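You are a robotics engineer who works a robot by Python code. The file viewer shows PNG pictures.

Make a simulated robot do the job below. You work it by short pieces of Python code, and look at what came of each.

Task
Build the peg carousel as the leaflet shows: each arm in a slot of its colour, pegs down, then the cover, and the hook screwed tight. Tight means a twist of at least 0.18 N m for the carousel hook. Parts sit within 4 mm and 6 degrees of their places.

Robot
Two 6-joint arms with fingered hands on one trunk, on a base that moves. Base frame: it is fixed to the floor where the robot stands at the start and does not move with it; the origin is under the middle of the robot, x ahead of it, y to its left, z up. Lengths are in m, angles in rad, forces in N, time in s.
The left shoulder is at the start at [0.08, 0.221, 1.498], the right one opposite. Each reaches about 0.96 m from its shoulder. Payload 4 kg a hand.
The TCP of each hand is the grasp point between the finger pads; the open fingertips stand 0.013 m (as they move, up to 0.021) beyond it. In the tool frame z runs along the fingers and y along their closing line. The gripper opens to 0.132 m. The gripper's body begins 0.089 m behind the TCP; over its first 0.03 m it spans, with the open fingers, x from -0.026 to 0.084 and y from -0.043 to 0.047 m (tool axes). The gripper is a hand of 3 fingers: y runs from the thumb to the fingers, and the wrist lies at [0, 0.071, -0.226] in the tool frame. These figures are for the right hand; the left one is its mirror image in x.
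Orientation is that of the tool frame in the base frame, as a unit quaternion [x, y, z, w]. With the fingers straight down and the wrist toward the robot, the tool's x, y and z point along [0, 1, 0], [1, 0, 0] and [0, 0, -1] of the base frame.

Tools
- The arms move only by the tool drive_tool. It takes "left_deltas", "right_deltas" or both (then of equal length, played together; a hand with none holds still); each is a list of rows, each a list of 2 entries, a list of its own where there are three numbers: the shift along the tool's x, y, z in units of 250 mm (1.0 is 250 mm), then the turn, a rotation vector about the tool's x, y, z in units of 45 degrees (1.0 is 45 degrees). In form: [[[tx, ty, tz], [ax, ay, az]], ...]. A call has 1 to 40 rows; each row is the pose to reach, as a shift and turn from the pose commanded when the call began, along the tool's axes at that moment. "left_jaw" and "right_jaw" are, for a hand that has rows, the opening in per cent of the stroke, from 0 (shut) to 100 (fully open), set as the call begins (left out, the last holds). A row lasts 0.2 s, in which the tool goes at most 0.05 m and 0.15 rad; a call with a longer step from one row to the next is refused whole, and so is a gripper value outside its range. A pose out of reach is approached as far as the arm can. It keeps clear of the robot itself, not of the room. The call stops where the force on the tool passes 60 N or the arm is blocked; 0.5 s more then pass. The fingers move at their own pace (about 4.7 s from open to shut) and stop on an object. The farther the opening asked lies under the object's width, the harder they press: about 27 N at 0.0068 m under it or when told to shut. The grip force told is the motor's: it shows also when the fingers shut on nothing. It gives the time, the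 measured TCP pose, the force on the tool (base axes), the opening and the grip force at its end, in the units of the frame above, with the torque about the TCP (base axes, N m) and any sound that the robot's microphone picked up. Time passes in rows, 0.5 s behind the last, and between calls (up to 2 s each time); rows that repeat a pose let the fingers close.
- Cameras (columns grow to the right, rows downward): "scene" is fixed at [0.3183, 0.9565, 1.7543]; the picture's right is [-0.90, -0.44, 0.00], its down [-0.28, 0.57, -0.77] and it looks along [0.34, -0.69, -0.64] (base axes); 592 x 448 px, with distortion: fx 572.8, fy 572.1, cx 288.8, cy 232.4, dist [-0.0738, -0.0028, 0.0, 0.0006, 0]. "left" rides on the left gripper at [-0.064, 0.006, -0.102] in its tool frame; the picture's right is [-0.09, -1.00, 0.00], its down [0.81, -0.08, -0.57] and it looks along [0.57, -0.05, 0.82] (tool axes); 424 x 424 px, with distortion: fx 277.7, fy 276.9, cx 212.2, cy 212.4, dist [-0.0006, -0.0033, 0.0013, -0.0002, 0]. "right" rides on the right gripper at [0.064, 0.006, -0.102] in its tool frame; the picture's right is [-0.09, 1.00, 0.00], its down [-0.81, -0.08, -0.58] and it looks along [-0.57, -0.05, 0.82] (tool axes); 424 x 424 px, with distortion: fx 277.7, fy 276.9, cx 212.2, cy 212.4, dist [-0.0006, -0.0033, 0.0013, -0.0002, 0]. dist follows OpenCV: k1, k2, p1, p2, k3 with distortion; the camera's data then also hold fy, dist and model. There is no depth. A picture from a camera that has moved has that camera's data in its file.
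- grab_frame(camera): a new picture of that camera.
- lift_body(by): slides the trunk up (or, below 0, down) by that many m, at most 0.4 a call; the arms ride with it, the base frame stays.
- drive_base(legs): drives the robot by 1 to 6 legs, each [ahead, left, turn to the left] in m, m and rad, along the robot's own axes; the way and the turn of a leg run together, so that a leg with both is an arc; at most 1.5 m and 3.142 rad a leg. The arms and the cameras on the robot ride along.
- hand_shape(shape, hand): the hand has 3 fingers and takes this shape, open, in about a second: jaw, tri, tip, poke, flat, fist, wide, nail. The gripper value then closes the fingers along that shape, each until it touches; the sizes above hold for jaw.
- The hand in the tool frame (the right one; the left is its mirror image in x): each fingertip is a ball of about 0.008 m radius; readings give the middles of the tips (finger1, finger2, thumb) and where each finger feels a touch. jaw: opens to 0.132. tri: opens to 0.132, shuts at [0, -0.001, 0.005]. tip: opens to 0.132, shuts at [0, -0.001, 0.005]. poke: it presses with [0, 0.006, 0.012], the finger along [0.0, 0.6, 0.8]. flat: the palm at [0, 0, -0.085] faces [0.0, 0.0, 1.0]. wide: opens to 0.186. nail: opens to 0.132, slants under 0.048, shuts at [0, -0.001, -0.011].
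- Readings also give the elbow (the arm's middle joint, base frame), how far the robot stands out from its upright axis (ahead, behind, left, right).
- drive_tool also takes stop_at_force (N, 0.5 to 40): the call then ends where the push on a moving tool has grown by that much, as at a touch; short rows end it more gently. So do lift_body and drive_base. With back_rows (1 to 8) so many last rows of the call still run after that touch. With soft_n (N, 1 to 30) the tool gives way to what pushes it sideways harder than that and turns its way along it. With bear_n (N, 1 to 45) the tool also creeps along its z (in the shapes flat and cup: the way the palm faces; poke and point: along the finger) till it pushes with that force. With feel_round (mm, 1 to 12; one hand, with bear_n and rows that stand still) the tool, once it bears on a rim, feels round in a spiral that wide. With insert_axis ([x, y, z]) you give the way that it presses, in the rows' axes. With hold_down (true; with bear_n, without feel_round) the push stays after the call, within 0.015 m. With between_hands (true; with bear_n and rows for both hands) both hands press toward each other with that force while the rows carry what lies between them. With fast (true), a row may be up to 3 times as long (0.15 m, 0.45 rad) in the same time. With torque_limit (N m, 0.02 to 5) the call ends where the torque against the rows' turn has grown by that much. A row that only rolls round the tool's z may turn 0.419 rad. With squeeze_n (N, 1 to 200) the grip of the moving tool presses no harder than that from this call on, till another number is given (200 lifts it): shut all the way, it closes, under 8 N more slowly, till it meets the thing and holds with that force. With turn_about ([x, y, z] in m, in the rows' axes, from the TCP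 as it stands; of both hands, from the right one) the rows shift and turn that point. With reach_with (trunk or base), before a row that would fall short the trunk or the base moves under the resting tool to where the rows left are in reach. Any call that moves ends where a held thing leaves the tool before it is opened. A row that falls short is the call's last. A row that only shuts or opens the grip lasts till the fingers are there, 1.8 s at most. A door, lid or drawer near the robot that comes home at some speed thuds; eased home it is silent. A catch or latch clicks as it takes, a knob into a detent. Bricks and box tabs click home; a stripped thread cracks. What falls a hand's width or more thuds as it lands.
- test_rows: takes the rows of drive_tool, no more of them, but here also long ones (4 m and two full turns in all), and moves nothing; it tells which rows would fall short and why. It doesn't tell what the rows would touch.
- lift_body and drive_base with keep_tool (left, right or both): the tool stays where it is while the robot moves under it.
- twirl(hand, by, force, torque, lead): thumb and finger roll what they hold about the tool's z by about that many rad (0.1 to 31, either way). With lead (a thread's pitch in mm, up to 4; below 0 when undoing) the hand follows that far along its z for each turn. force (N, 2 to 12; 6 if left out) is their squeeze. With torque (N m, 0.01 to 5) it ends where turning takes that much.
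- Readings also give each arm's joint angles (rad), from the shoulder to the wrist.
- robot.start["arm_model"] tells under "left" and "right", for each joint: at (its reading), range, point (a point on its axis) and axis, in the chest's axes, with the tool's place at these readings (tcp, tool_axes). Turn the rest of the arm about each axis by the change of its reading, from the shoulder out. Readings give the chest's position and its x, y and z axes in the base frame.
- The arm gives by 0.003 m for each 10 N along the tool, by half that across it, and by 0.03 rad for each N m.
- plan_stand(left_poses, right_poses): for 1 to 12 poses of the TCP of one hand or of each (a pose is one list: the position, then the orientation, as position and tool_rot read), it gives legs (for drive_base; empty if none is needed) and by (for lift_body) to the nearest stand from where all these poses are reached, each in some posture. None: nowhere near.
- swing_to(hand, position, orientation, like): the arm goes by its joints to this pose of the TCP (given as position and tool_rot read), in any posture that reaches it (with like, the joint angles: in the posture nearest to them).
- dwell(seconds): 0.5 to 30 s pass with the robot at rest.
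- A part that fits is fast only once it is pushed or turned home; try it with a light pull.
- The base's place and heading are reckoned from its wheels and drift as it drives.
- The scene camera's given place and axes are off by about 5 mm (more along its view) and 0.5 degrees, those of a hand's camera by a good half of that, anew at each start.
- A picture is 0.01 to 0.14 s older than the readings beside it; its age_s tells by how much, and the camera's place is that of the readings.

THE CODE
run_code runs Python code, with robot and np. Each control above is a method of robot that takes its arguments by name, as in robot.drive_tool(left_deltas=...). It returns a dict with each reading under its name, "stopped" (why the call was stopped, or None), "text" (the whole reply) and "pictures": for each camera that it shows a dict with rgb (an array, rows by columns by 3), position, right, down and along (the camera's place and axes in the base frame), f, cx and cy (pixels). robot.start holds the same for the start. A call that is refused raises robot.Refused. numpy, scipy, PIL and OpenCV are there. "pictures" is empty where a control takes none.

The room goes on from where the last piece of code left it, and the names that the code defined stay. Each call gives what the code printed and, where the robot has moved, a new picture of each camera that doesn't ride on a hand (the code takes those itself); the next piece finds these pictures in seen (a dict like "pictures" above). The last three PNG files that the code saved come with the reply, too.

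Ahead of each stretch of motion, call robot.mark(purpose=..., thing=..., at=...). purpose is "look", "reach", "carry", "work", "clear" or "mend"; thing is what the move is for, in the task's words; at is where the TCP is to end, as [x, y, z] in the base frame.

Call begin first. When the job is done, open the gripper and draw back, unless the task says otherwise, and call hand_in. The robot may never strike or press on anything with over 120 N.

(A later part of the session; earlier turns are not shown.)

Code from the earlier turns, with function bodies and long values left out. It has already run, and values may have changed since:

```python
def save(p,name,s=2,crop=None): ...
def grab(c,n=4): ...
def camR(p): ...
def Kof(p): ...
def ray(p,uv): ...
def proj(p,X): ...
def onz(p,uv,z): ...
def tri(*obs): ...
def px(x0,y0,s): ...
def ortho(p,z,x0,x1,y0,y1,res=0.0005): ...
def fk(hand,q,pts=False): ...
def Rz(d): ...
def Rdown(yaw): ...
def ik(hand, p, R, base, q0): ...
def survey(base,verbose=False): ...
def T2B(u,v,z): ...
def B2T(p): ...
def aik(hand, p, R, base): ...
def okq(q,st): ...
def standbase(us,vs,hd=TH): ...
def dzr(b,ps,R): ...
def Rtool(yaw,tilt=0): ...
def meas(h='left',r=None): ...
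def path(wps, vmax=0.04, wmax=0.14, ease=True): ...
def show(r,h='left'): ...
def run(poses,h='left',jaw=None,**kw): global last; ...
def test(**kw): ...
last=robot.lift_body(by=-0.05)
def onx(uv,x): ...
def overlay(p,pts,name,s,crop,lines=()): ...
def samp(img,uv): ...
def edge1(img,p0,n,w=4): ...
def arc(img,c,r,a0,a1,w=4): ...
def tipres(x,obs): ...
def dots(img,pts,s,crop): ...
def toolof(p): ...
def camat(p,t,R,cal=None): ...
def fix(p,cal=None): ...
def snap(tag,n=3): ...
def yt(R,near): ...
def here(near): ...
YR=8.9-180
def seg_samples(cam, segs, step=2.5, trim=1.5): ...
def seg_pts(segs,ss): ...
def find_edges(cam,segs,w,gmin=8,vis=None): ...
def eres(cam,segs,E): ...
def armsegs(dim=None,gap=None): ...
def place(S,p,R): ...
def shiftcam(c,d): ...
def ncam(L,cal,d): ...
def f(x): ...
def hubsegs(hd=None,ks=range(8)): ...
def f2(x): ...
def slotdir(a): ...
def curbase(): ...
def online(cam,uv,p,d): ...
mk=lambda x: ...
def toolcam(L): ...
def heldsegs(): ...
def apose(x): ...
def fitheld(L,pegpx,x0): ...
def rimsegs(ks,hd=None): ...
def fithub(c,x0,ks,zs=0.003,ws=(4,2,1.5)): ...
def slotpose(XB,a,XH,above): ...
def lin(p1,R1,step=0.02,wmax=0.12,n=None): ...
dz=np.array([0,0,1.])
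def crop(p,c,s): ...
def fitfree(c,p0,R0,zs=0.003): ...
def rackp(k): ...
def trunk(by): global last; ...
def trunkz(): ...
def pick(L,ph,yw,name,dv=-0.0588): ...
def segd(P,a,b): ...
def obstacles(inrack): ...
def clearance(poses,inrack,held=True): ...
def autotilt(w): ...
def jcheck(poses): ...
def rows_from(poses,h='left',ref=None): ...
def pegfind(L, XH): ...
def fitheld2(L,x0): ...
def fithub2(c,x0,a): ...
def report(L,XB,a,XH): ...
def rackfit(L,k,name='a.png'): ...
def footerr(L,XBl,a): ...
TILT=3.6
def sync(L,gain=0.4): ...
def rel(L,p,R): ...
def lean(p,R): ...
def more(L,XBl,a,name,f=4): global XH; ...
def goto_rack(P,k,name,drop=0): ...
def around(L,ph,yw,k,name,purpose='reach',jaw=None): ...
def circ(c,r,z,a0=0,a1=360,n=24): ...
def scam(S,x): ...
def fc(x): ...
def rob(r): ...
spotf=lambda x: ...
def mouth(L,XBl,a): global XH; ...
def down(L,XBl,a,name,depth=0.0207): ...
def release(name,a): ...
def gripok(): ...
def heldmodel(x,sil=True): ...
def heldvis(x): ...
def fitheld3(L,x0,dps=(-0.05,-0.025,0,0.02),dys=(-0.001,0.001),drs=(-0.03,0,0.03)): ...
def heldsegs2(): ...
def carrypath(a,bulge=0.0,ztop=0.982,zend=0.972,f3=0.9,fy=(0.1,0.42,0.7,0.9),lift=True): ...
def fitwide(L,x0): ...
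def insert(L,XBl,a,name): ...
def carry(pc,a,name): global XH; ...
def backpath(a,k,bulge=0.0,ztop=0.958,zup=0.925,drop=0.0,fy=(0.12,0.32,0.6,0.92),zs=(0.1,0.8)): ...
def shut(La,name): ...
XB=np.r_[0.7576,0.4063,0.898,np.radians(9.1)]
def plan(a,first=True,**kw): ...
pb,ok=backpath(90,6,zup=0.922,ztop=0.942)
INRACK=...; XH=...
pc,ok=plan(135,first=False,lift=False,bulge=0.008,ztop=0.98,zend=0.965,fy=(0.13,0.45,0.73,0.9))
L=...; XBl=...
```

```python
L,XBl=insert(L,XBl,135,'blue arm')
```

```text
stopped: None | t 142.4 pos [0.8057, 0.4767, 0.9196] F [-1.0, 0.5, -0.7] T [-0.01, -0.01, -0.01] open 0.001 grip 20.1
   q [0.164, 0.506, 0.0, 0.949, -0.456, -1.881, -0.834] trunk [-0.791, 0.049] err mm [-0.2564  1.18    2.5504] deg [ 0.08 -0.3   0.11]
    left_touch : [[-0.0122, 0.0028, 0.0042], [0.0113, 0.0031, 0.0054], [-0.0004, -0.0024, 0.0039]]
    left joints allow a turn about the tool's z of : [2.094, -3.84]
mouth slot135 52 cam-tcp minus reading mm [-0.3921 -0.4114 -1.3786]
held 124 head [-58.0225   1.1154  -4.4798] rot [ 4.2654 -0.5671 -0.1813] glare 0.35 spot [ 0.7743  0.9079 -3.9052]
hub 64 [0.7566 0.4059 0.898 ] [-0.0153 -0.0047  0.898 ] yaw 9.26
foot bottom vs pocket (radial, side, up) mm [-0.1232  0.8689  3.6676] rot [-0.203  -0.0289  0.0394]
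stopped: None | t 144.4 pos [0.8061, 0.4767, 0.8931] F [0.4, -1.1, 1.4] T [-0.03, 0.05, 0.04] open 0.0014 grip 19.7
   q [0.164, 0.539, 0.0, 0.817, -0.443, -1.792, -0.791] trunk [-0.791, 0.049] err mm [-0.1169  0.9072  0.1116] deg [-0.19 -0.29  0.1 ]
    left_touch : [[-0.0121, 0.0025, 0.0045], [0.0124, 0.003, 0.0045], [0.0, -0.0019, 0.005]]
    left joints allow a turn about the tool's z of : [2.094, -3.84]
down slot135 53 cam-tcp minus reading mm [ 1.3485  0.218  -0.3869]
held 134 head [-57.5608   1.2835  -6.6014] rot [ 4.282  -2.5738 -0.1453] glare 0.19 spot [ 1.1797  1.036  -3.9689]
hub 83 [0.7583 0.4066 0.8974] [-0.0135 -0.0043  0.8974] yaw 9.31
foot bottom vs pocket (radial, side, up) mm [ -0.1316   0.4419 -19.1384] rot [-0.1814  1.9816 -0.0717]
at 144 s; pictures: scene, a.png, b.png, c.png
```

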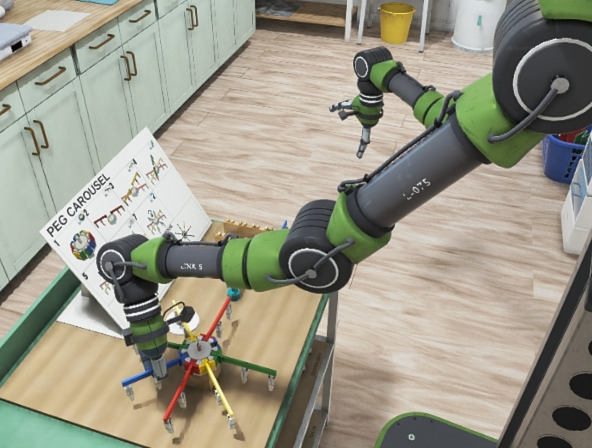

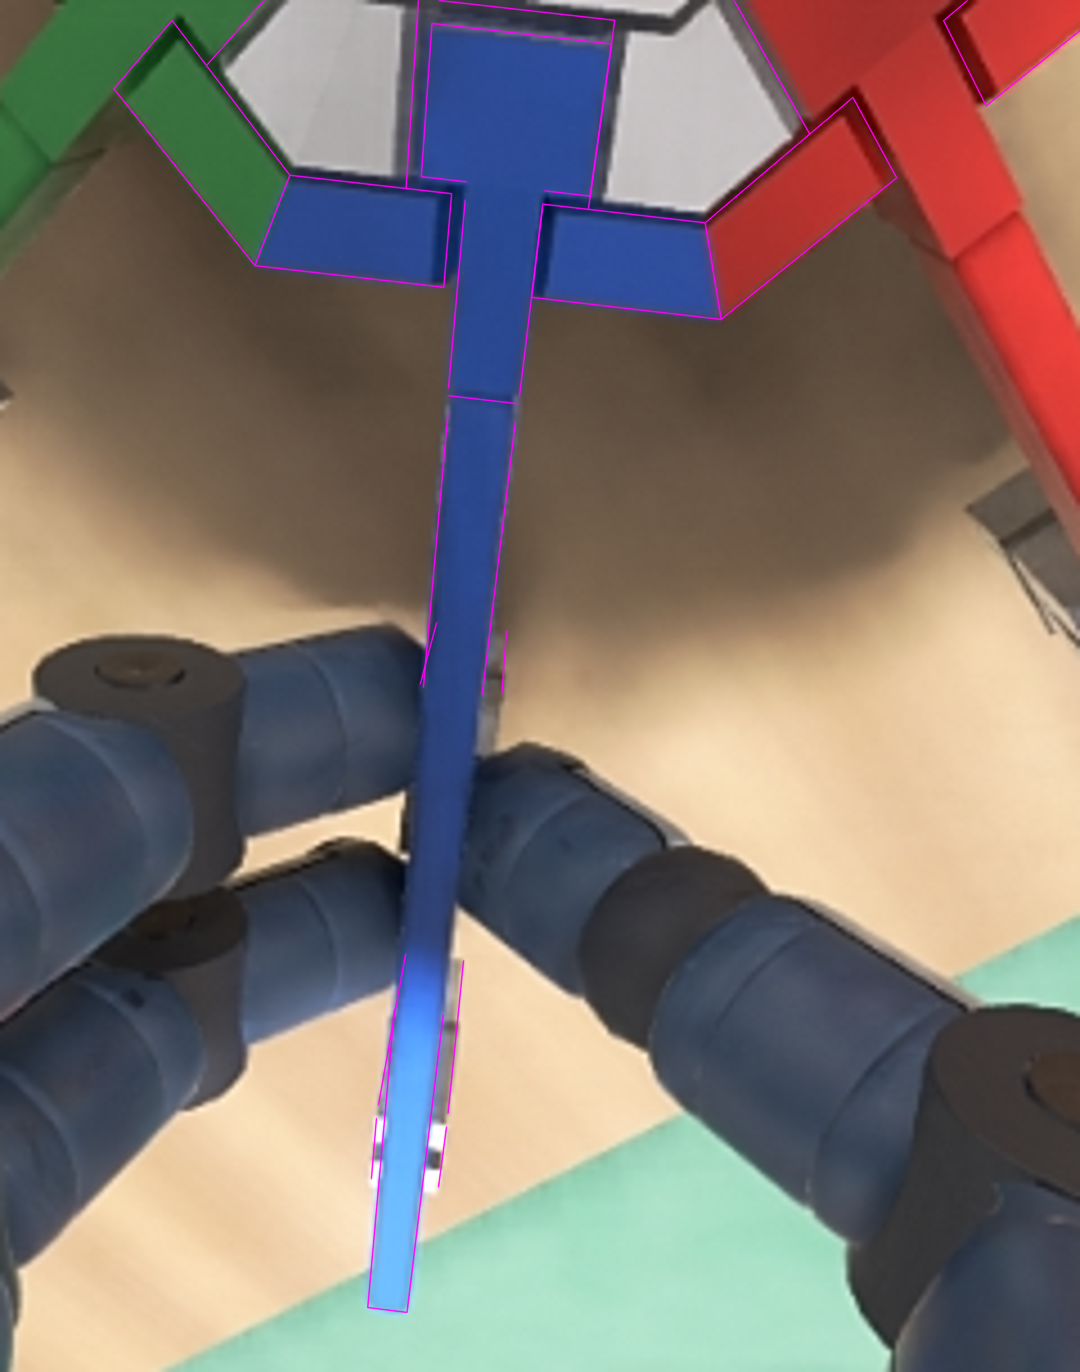

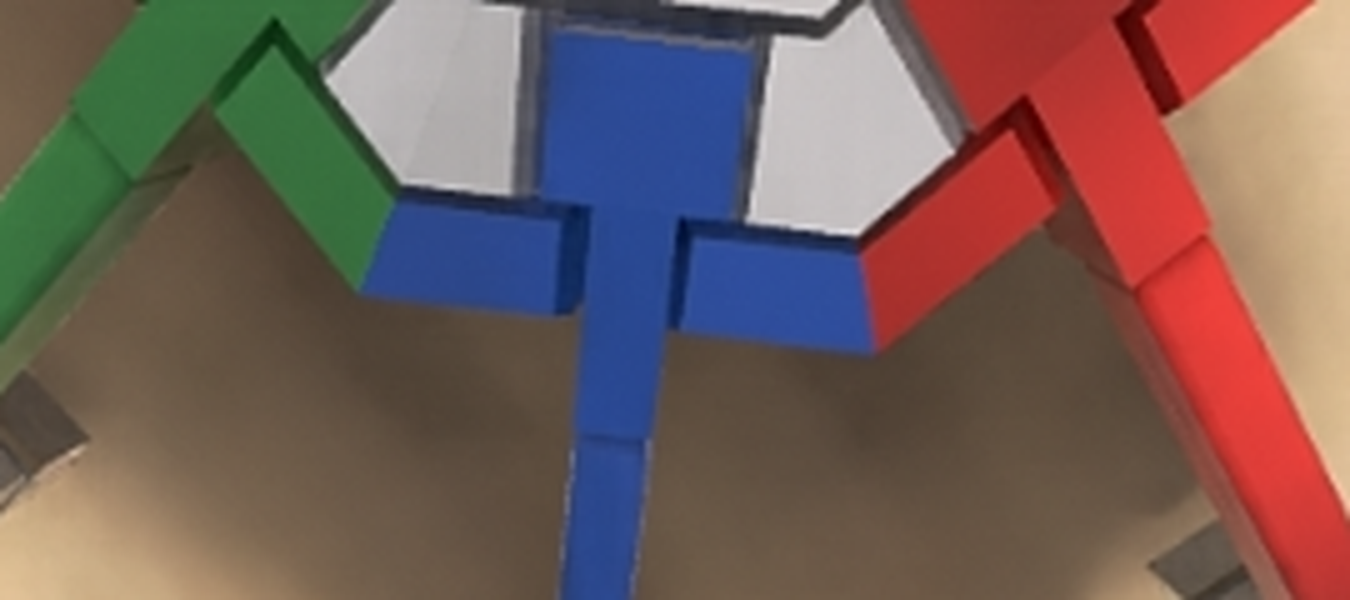

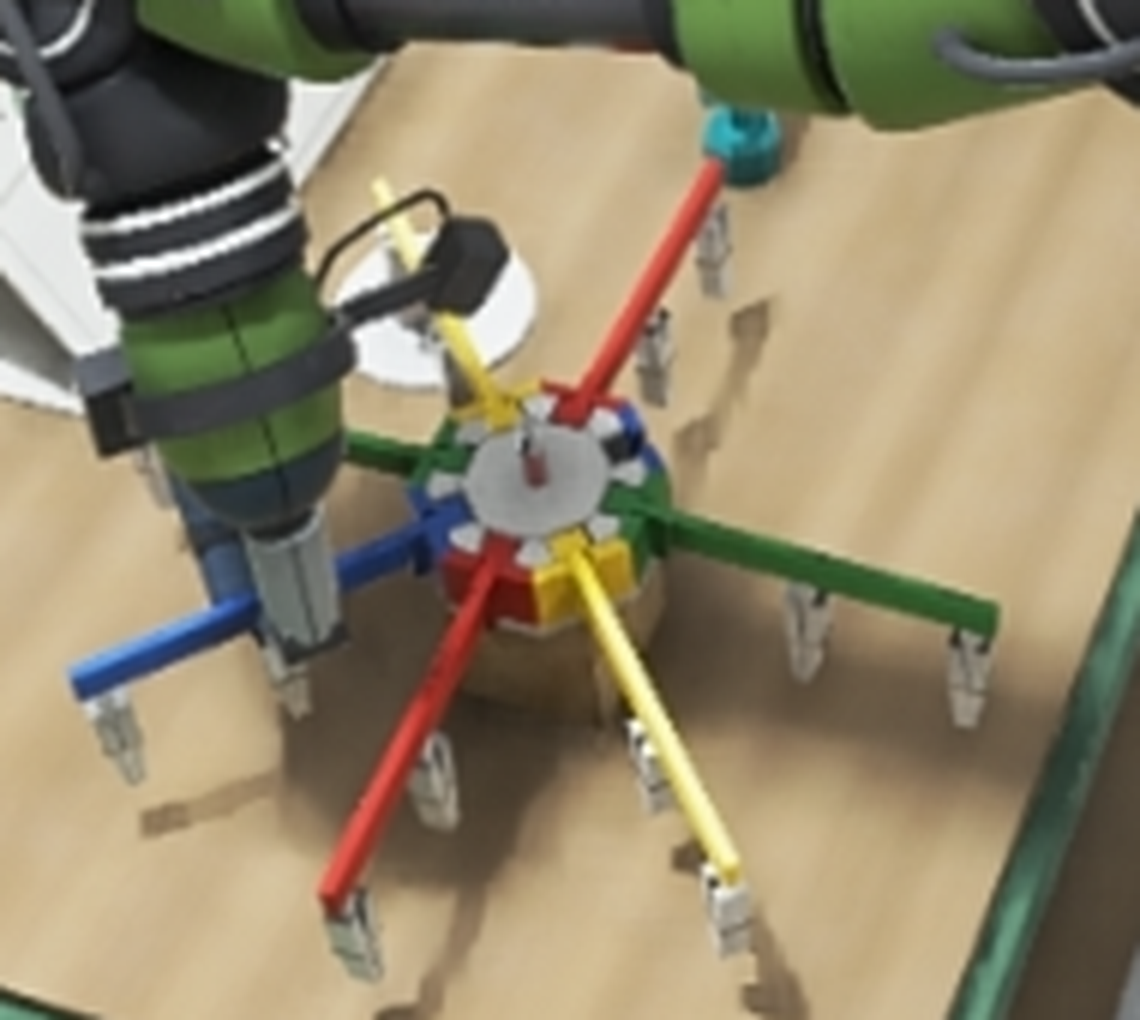

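```python
Lr=release('blue arm',135)
pb,ok=backpath(135,3,zup=0.92,ztop=0.944,bulge=0.025)
if ok:
    La,ph,yw=goto_rack(pb,3,'blue arm')
    save(La['S'],'c.png',6,(110,270,300,440))
    if La['spot'][2]<-0.0022 and abs(La['spot'][1])<0.002:
        Lg,XH=shut(La,'blue arm');INRACK=[];print(gripok())
```

```text
stopped: None | t 146.0 pos [0.8059, 0.477, 0.8935] F [0.8, 0.1, -0.4] T [0.02, -0.03, -0.02] open 0.0115 grip 0.0
   q [0.164, 0.538, 0.0, 0.822, -0.445, -1.796, -0.791] trunk [-0.791, 0.049] err mm [-0.3999  0.8007 -0.3156] deg [-0.18 -0.05  0.09]
    left joints allow a turn about the tool's z of : [2.094, -3.84]
released slot135 54 cam-tcp minus reading mm [ 1.3294  0.1805 -0.3234]
tilts [4.4, 4.4, 4.3, 4.2, 4.0, 3.7, 3.6]
rows 19 q5 min -1.893 q6 -2.09 -0.82 stretch left 0.0329
{'stud': 0.033, 'arm0': 0.039, 'arm180': 0.038, 'arm225': 0.065, 'arm45': 0.031, 'arm270': 0.079, 'arm90': 0.027, 'arm135': 0.021, 'rack3': 0.034, 'hook': 0.033} every row is in reach
stopped: None | t 150.7 pos [0.7902, 0.0171, 0.8974] F [-0.4, -0.5, -0.5] T [-0.01, -0.01, 0.0] open 0.0121 grip 0.0
   q [-0.675, 0.527, 0.0, 0.848, -0.548, -0.988, -2.105] trunk [-0.791, 0.049] err mm [ 0.3258 -2.3429  0.7685] deg [ 0.24  0.32 -0.47]
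    left joints allow a turn about the tool's z of : [0.524, -0.524]
hover blue arm 55 cam-tcp minus reading mm [-1.9822  1.647  -0.0629]
rack fit 175 off mm [-1.6289  0.4173 -0.0918] yaw 9.07 grip spot in tool [-1.1607 -1.5971 19.7403]
stopped: None | t 151.9 pos [0.7886, 0.0203, 0.8738] F [-0.4, 0.0, -0.1] T [-0.01, -0.01, 0.0] open 0.0121 grip 0.2
   q [-0.675, 0.56, 0.0, 0.721, -0.588, -0.915, -2.033] trunk [-0.791, 0.049] err mm [0.0439 1.1611 0.1788] deg [ 0.41  0.5  -0.08]
    left joints allow a turn about the tool's z of : [0.524, -0.349]
around blue arm 56 cam-tcp minus reading mm [-1.9558 -0.6037 -0.8438]
rack fit 227 off mm [-1.3401 -0.4466 -1.5425] yaw 8.96 grip spot in tool [ 0.7798 -1.65   -3.2605]
stopped: None | t 153.0 pos [0.7899, 0.0193, 0.8736] F [0.3, 0.3, -0.5] T [-0.03, 0.0, -0.03] open 0.0007 grip 19.5
   q [-0.675, 0.564, 0.0, 0.712, -0.59, -0.909, -2.032] trunk [-0.791, 0.049] err mm [ 0.8721 -0.3393  0.2824] deg [ 0.24  0.26 -0.03]
    left_mean force : [0.21, 0.18, 0.26]
    left_touch : [[-0.0118, 0.0021, 0.005], [0.0111, 0.002, 0.005], [0.0001, -0.0038, 0.0046]]
    right_mean force : [-0.15, 0.3, 0.04]
    left joints allow a turn about the tool's z of : [0.524, -0.349]
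[[-0.0122, 0.0078, 0.0048], [0.0128, 0.0069, 0.0048], [-0.0002, -0.0104, 0.004]]
grip blue arm 57 cam-tcp minus reading mm [-0.5506  0.1568  0.0282]
held 141 head [-58.1292  -1.1813  -3.6417] rot [ 1.9497  0.2457 -0.2054] glare 0.04 spot [ 0.6699 -1.3878 -3.8973]
True
at 153 s; pictures: scene, a.png, c.png, b.png
```

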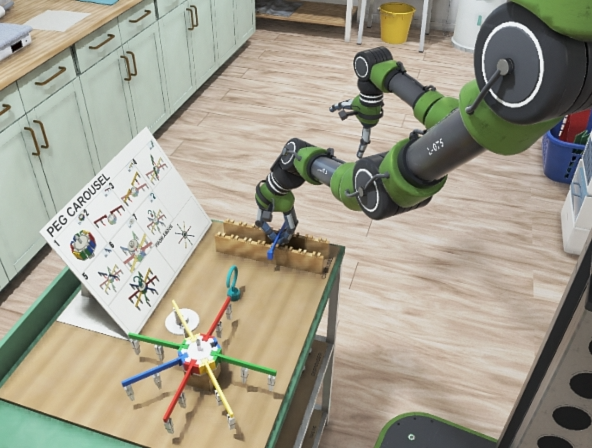

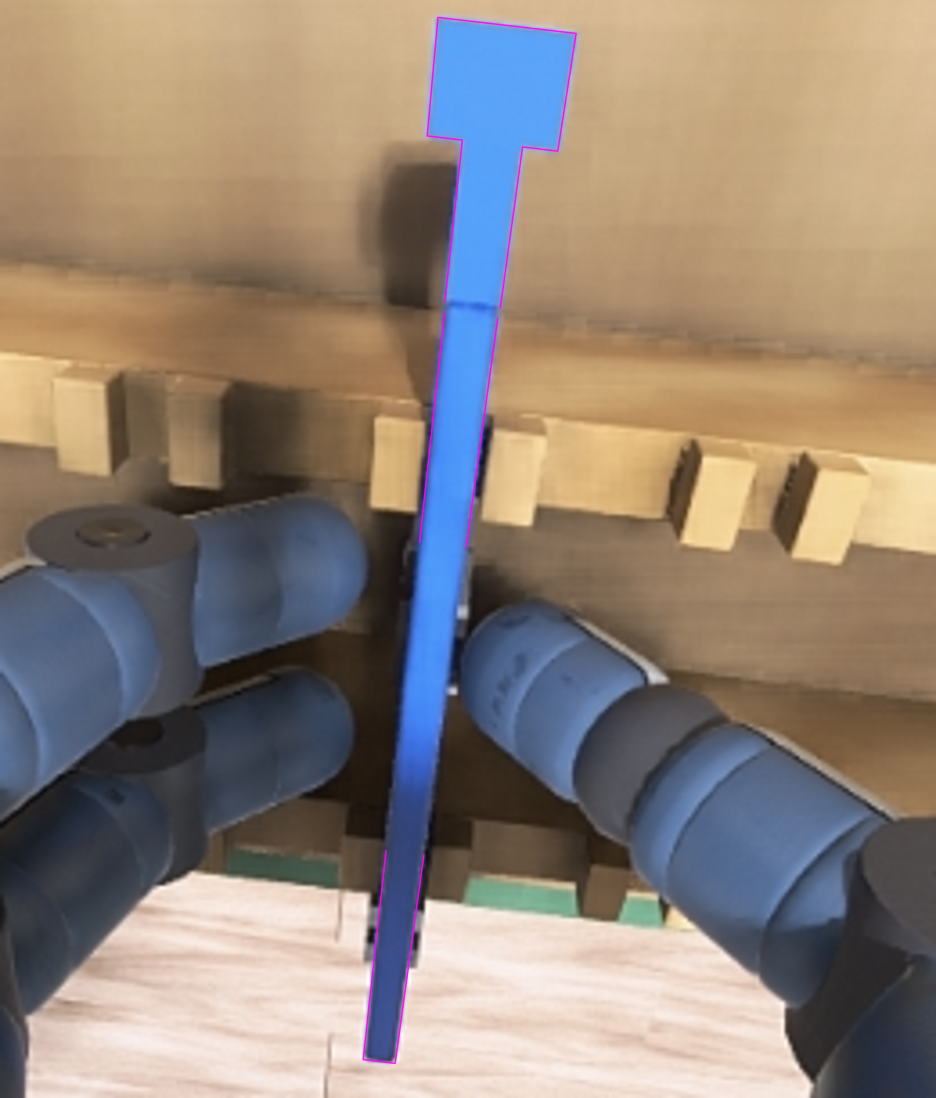

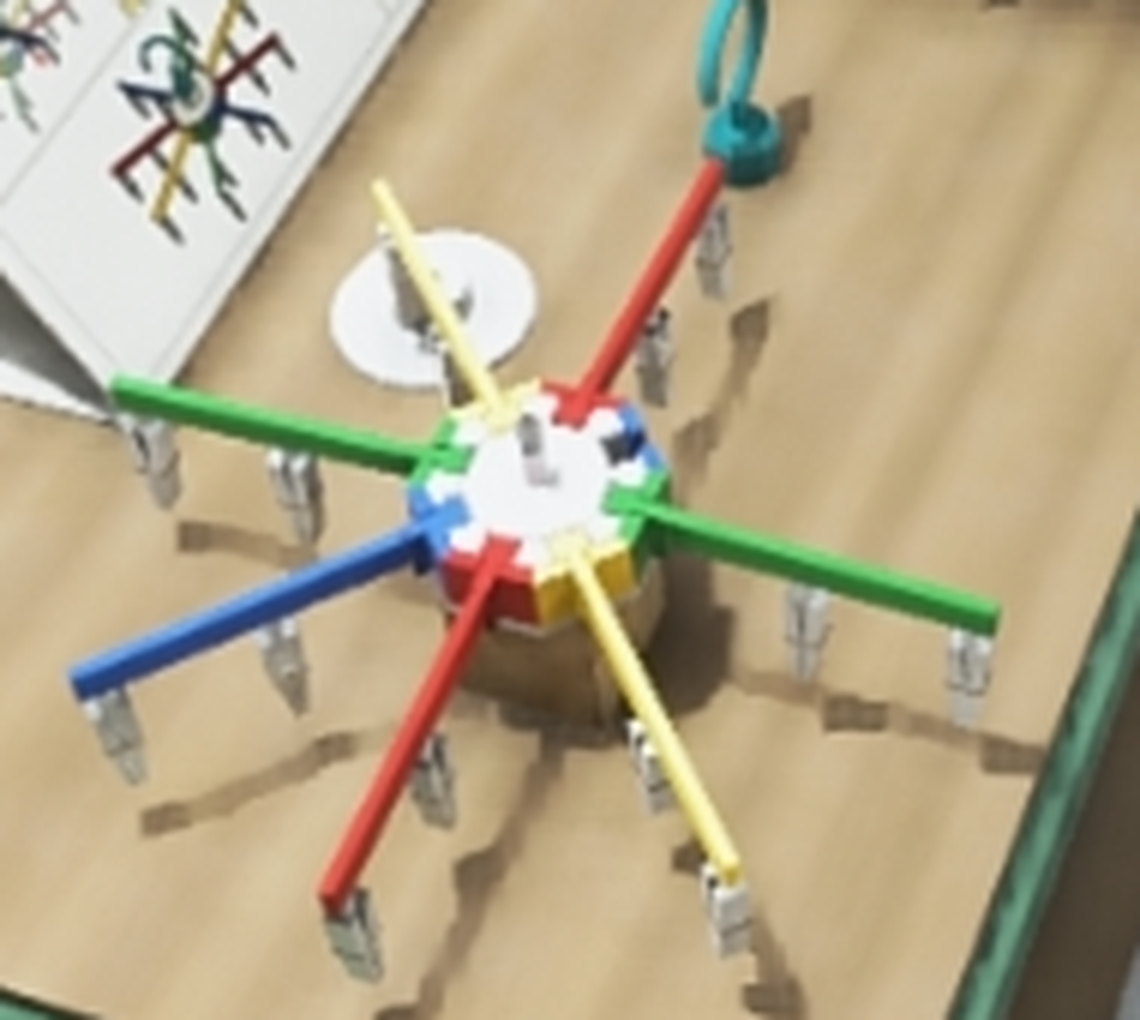

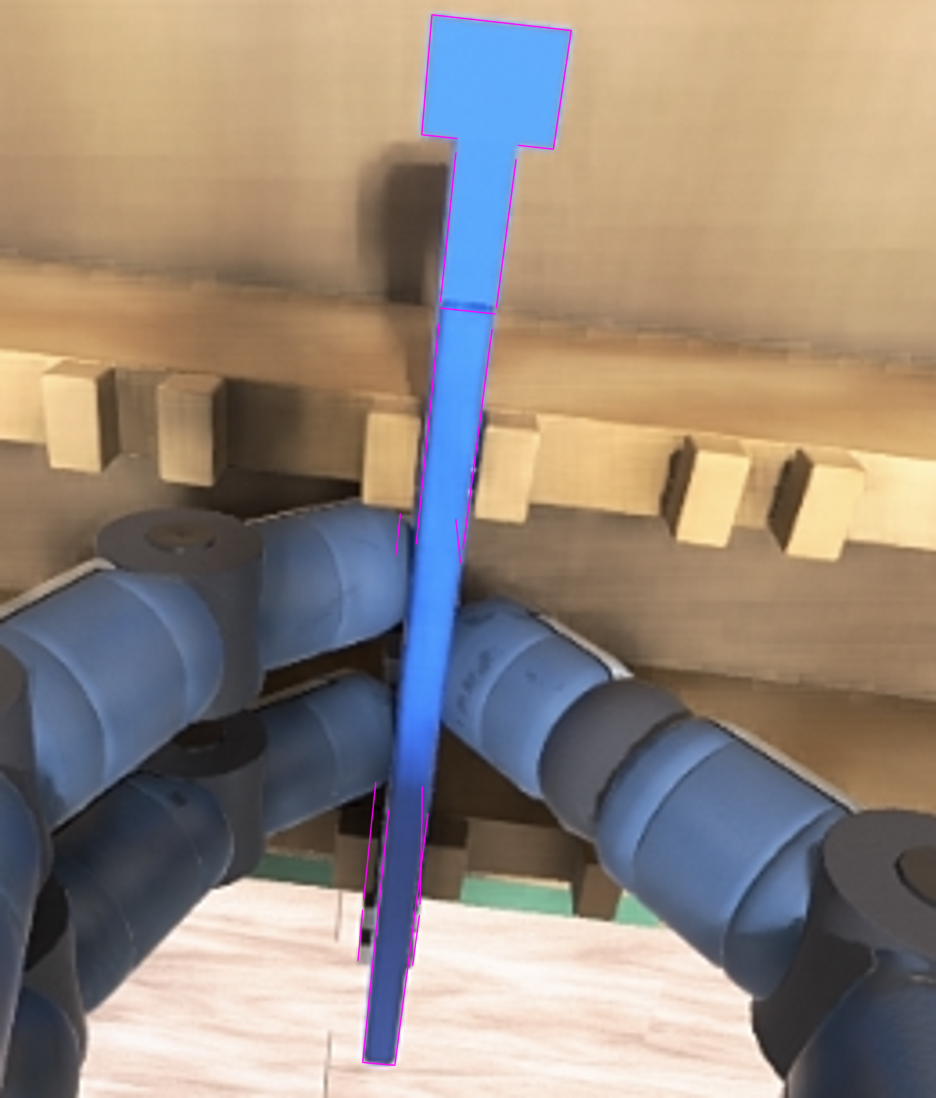

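```python
pc,ok=plan(315,bulge=0.0,ztop=0.978,zend=0.955,f3=0.92,fy=(0.15,0.43,0.64,0.86))
print(len(pc))
if ok and min(clearance(pc,INRACK).values())>0.012: L,XBl=carry(pc,315,'blue arm')
```

```text
tilts [3.9, 3.9, 9.3, 30.8, 28.0, 8.4, 2.0, 2.0] extra 0
rows 44 q5 min -1.972 q6 -2.16 2.4 stretch left 0.0218
{'stud': 0.025, 'arm0': 0.023, 'arm180': 0.06, 'arm225': 0.047, 'arm45': 0.046, 'arm270': 0.027, 'arm90': 0.06, 'arm135': 0.065, 'hook': 0.026} every row is in reach
44
stopped: None | t 154.3 pos [0.7857, 0.0272, 0.9588] F [0.4, 1.1, 0.8] T [0.02, 0.0, 0.0] open 0.0012 grip 19.3
   q [-0.67, 0.457, 0.0, 1.14, -0.506, -1.206, -2.162] trunk [-0.791, 0.049] err mm [-2.2712  3.2359  0.5031] deg [-0.32 -0.24 -0.3 ]
    left_touch : [[-0.0124, 0.0026, 0.004], [0.0102, 0.0024, 0.0049], [0.0004, -0.0032, 0.0041]]
    left joints allow a turn about the tool's z of : [0.698, -1.222]
stopped: None | t 162.9 pos [0.7058, 0.339, 0.9199] F [-0.4, -0.6, -0.1] T [0.0, 0.03, 0.01] open 0.0009 grip 20.1
   q [0.066, -0.086, 0.0, 1.73, 0.452, -1.136, 2.358] trunk [-0.791, 0.049] err mm [-0.3141  1.2377 -1.255 ] deg [-0.12 -0.3   0.21]
    left_touch : [[-0.0118, 0.0018, 0.0042], [0.011, 0.0016, 0.0052], [0.0001, -0.0044, 0.004]]
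    left joints allow a turn about the tool's z of : [1.396, -0.349]
hover slot315 58 cam-tcp minus reading mm [-0.7113  1.0616 -0.4556]
held 130 head [-58.026    1.0424  -3.6683] rot [ 3.8823  0.2934 -1.7364] glare 0.04 spot [ 0.7462 -0.7277 -4.0294]
held 163 head [-58.021    1.01    -3.7627] rot [ 4.2111  0.1998 -1.5269] glare 0.04 spot [ 0.7578 -0.5479 -4.0251]
held 124 head [-57.7123   0.7231  -4.3368] rot [ 4.03   -0.3275 -1.4411] glare 0.33 spot [ 1.0682 -0.7663 -4.053 ]
held 67 head [-57.7219  -1.4839  -3.9071] rot [ 3.0063 -0.0123 -0.0099] glare 0.38 spot [ 1.0781 -1.4944 -3.8947]
hub 64 [0.7573 0.4064 0.898 ] [-0.0146 -0.0043  0.898 ] yaw 9.16
foot bottom vs pocket (radial, side, up) mm [-1.3601 -3.3877  5.0823] rot [2.4262 0.107  1.3927]
at 163 s; pictures: scene, a.png, b.png, c.png
```

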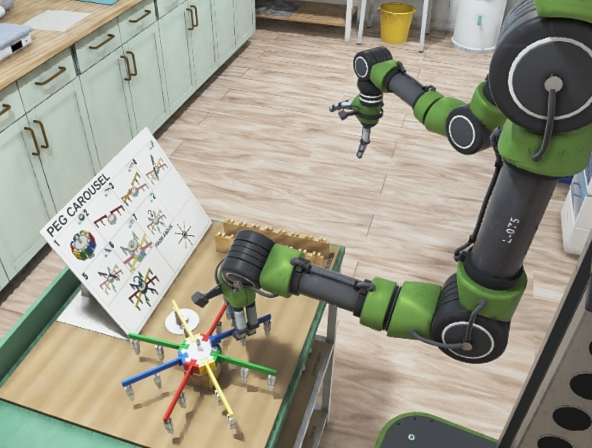

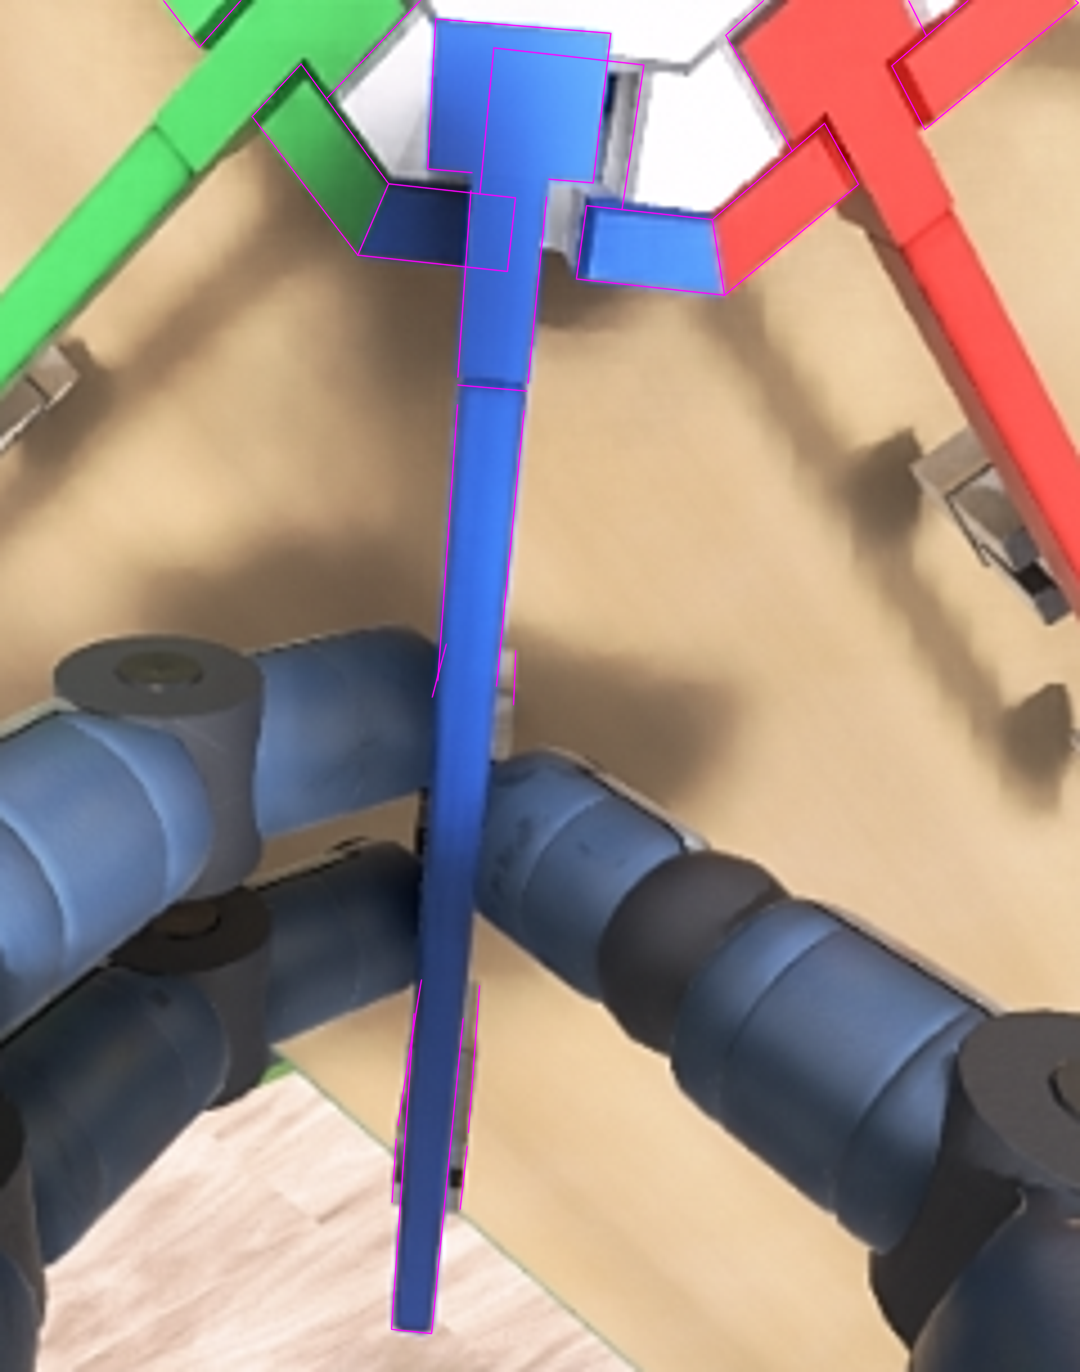

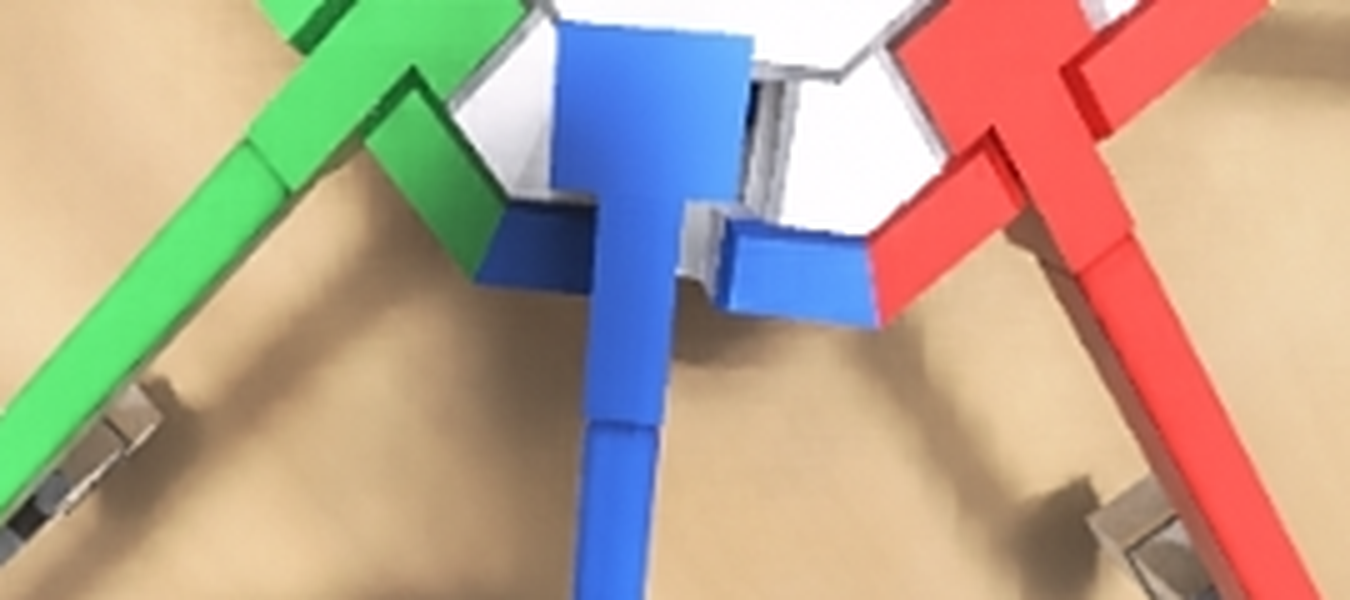

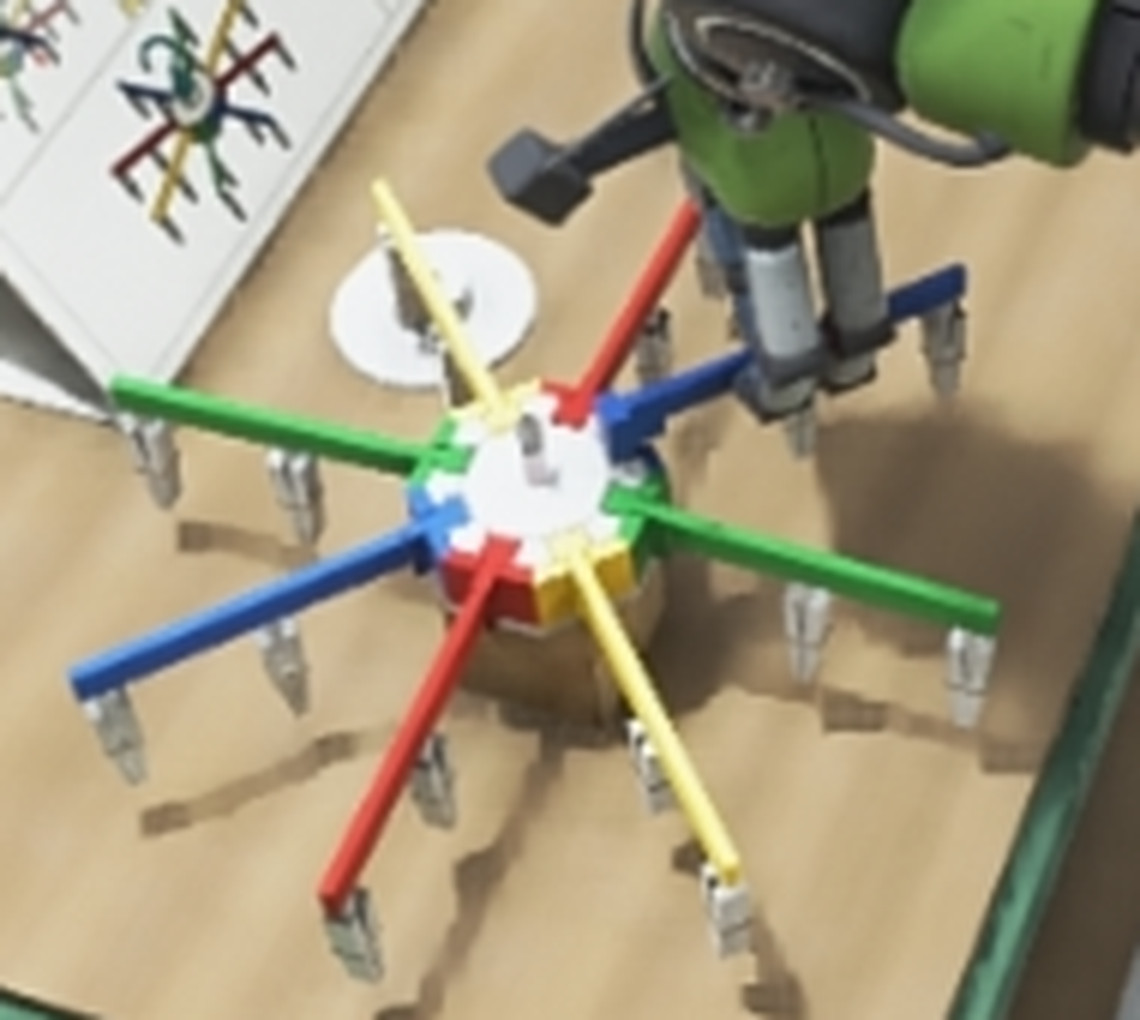

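```python
L,XBl=insert(L,XBl,315,'blue arm')
```

```text
stopped: None | t 163.7 pos [0.7068, 0.3355, 0.9168] F [-0.4, 0.7, 0.2] T [0.01, 0.0, 0.01] open 0.0009 grip 20.3
   q [0.045, -0.061, 0.0, 1.703, 0.421, -1.166, 2.363] trunk [-0.791, 0.049] err mm [ 0.3093 -1.3967 -0.3681] deg [ 0.   -0.14 -0.13]
    left_touch : [[-0.0117, 0.0021, 0.0047], [0.0107, 0.0009, 0.0053], [-0.0004, -0.0034, 0.0027]]
    left joints allow a turn about the tool's z of : [1.396, -0.349]
mouth slot315 59 cam-tcp minus reading mm [-1.153   2.0431 -0.6   ]
held 132 head [-58.2465   0.9162  -4.1139] rot [ 4.3961  0.0328 -1.4317] glare 0.22 spot [ 0.5352 -0.5502 -4.2039]
hub 64 [0.7572 0.4063 0.898 ] [-0.0147 -0.0044  0.898 ] yaw 9.11
foot bottom vs pocket (radial, side, up) mm [-0.0123 -0.4188  2.0695] rot [ 0.1037  0.2325 -0.1861]
stopped: None | t 166.3 pos [0.7061, 0.3365, 0.8934] F [-0.6, -0.2, 1.6] T [0.08, -0.04, 0.0] open 0.001 grip 19.7
   q [0.045, -0.052, 0.0, 1.627, 0.431, -1.108, 2.344] trunk [-0.791, 0.049] err mm [-0.4738  0.2176  0.3268] deg [0.17 0.07 0.12]
    left_touch : [[-0.0122, 0.0021, 0.0041], [0.0111, 0.001, 0.0049], [0.0005, -0.0038, 0.0043]]
    left joints allow a turn about the tool's z of : [1.571, -0.349]
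down slot315 60 cam-tcp minus reading mm [-1.0294  0.2884 -0.9215]
held 148 head [-57.7494   0.8344  -4.9322] rot [ 4.3237 -0.551  -1.3181] glare 0.14 spot [ 1.0324 -0.5382 -4.4184]
hub 77 [0.7563 0.4058 0.8978] [-0.0157 -0.0047  0.8978] yaw 9.03
foot bottom vs pocket (radial, side, up) mm [  0.3993  -0.3832 -20.9357] rot [-0.2203  0.4857  0.2617]
at 166 s; pictures: scene, a.png, b.png, c.png
```

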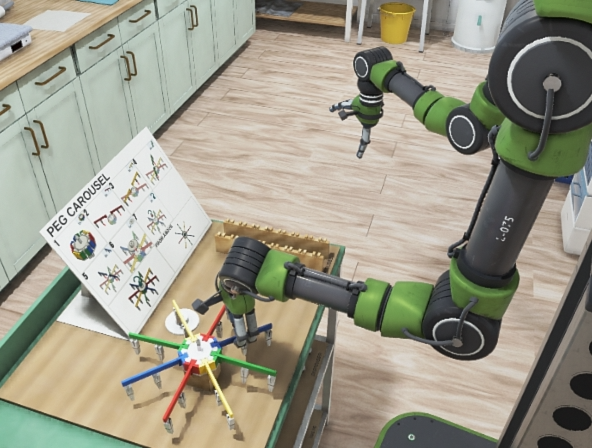

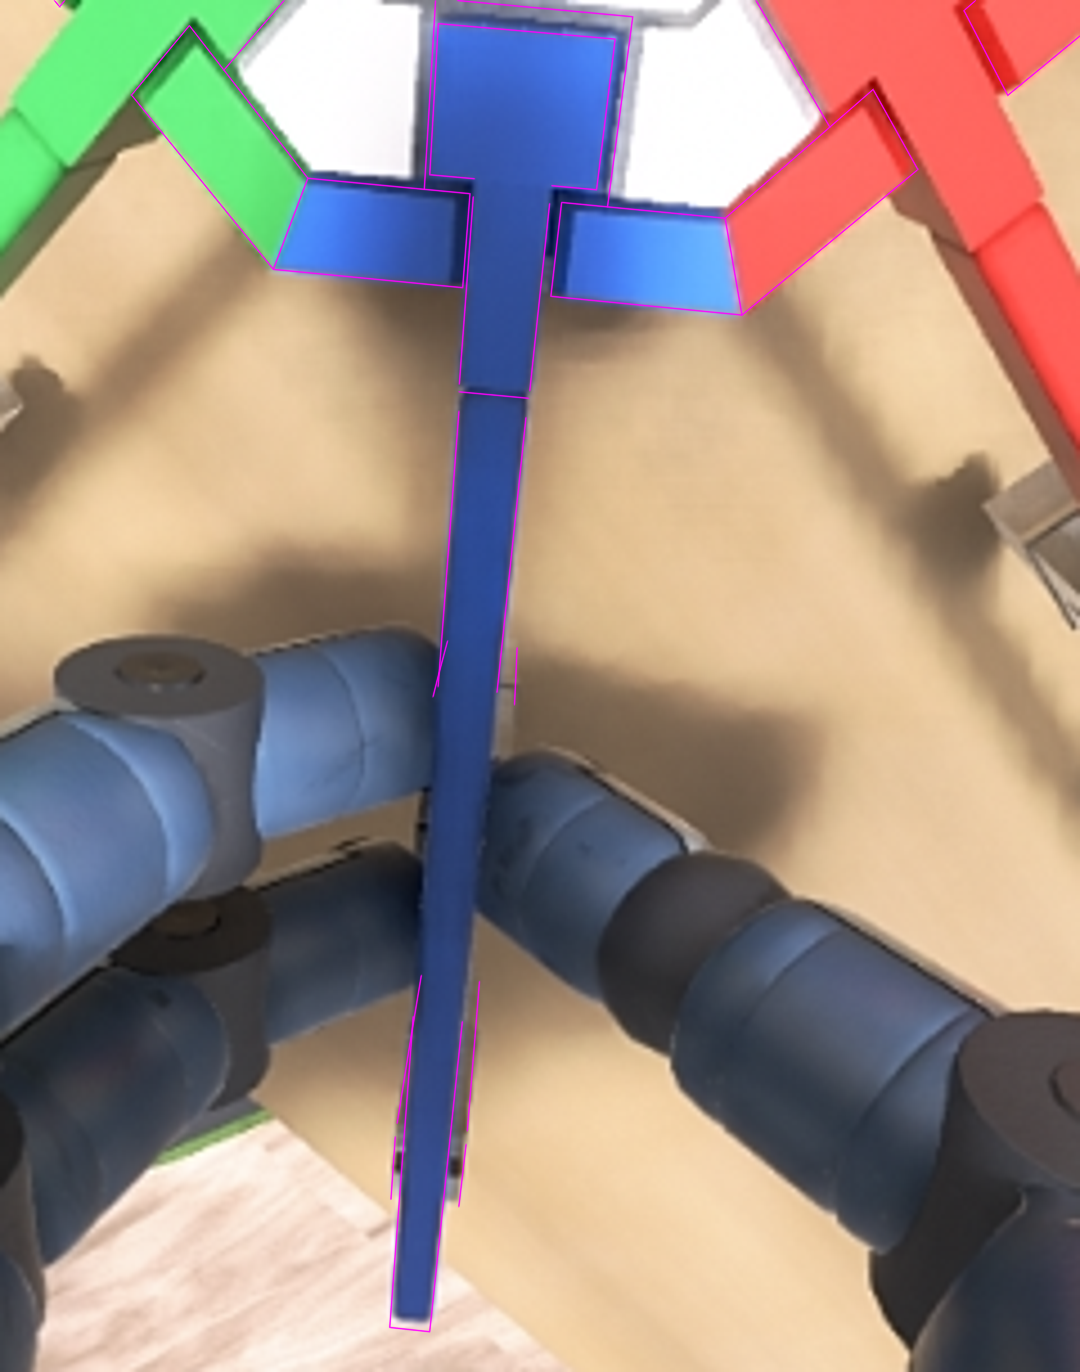

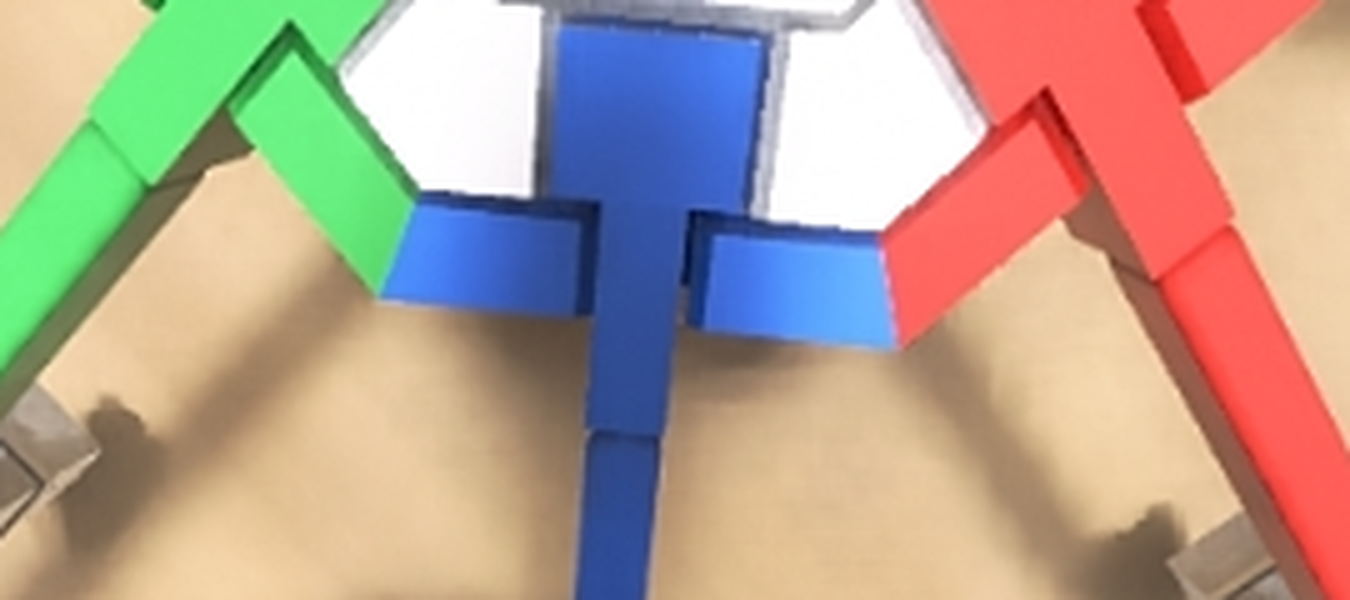

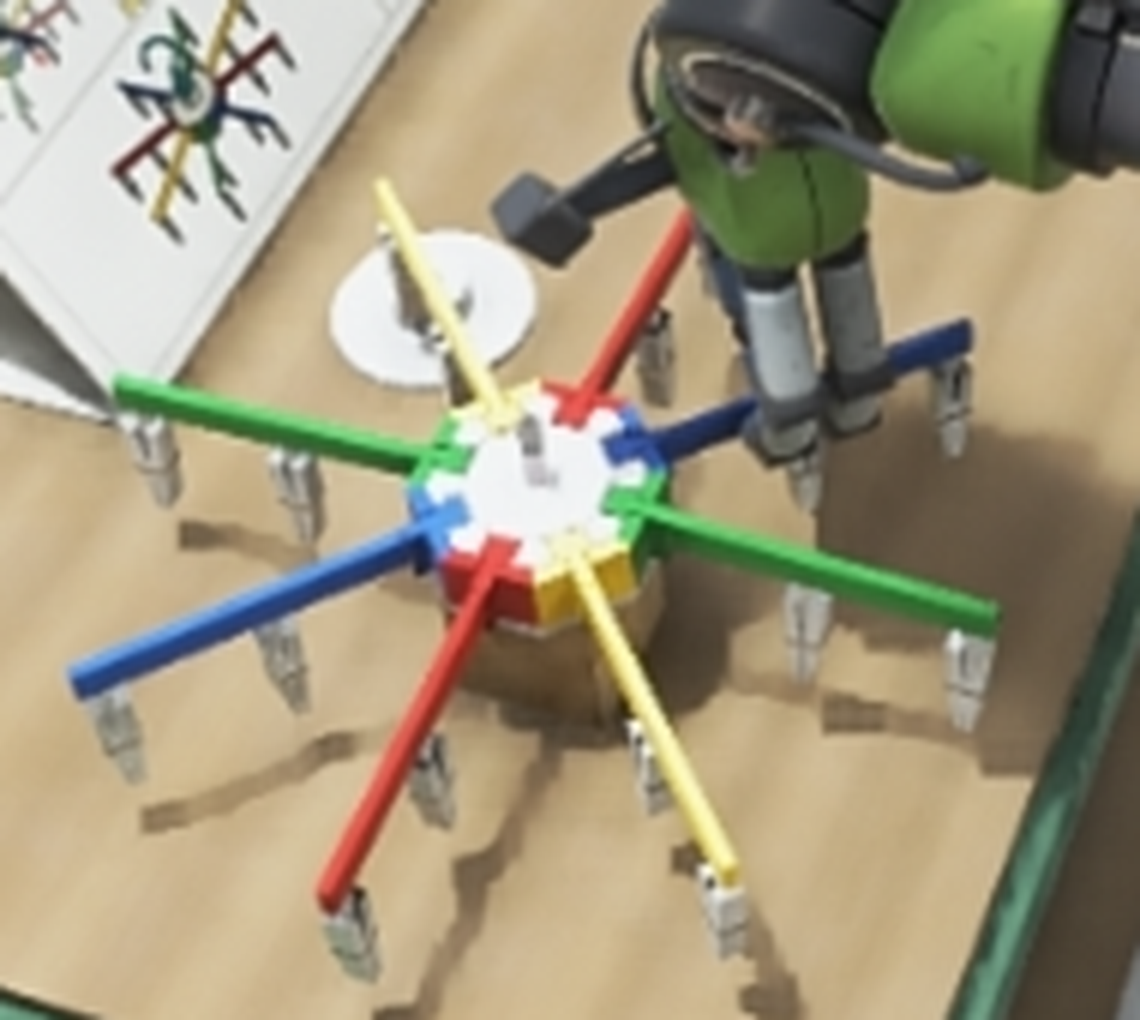

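```python
Lr=release('blue arm',315)
print(here(144), trunkz())
```

```text
stopped: None | t 167.7 pos [0.7065, 0.3361, 0.8938] F [0.7, 0.4, -0.7] T [-0.02, 0.01, -0.01] open 0.0114 grip 0.1
   q [0.044, -0.051, 0.0, 1.625, 0.431, -1.11, 2.346] trunk [-0.791, 0.049] err mm [ 0.4616 -0.3271 -0.0796] deg [-0.05  0.04  0.04]
    left joints allow a turn about the tool's z of : [1.571, -0.349]
released slot315 61 cam-tcp minus reading mm [-0.4982  1.3138 -1.6085]
[np.float64(0.7059833889700904), np.float64(0.336559052200749), np.float64(0.8933860939537024), np.float64(142.88676061438952), np.float64(4.431469924713447)] 0.040999999999999995
at 168 s; pictures: scene
```

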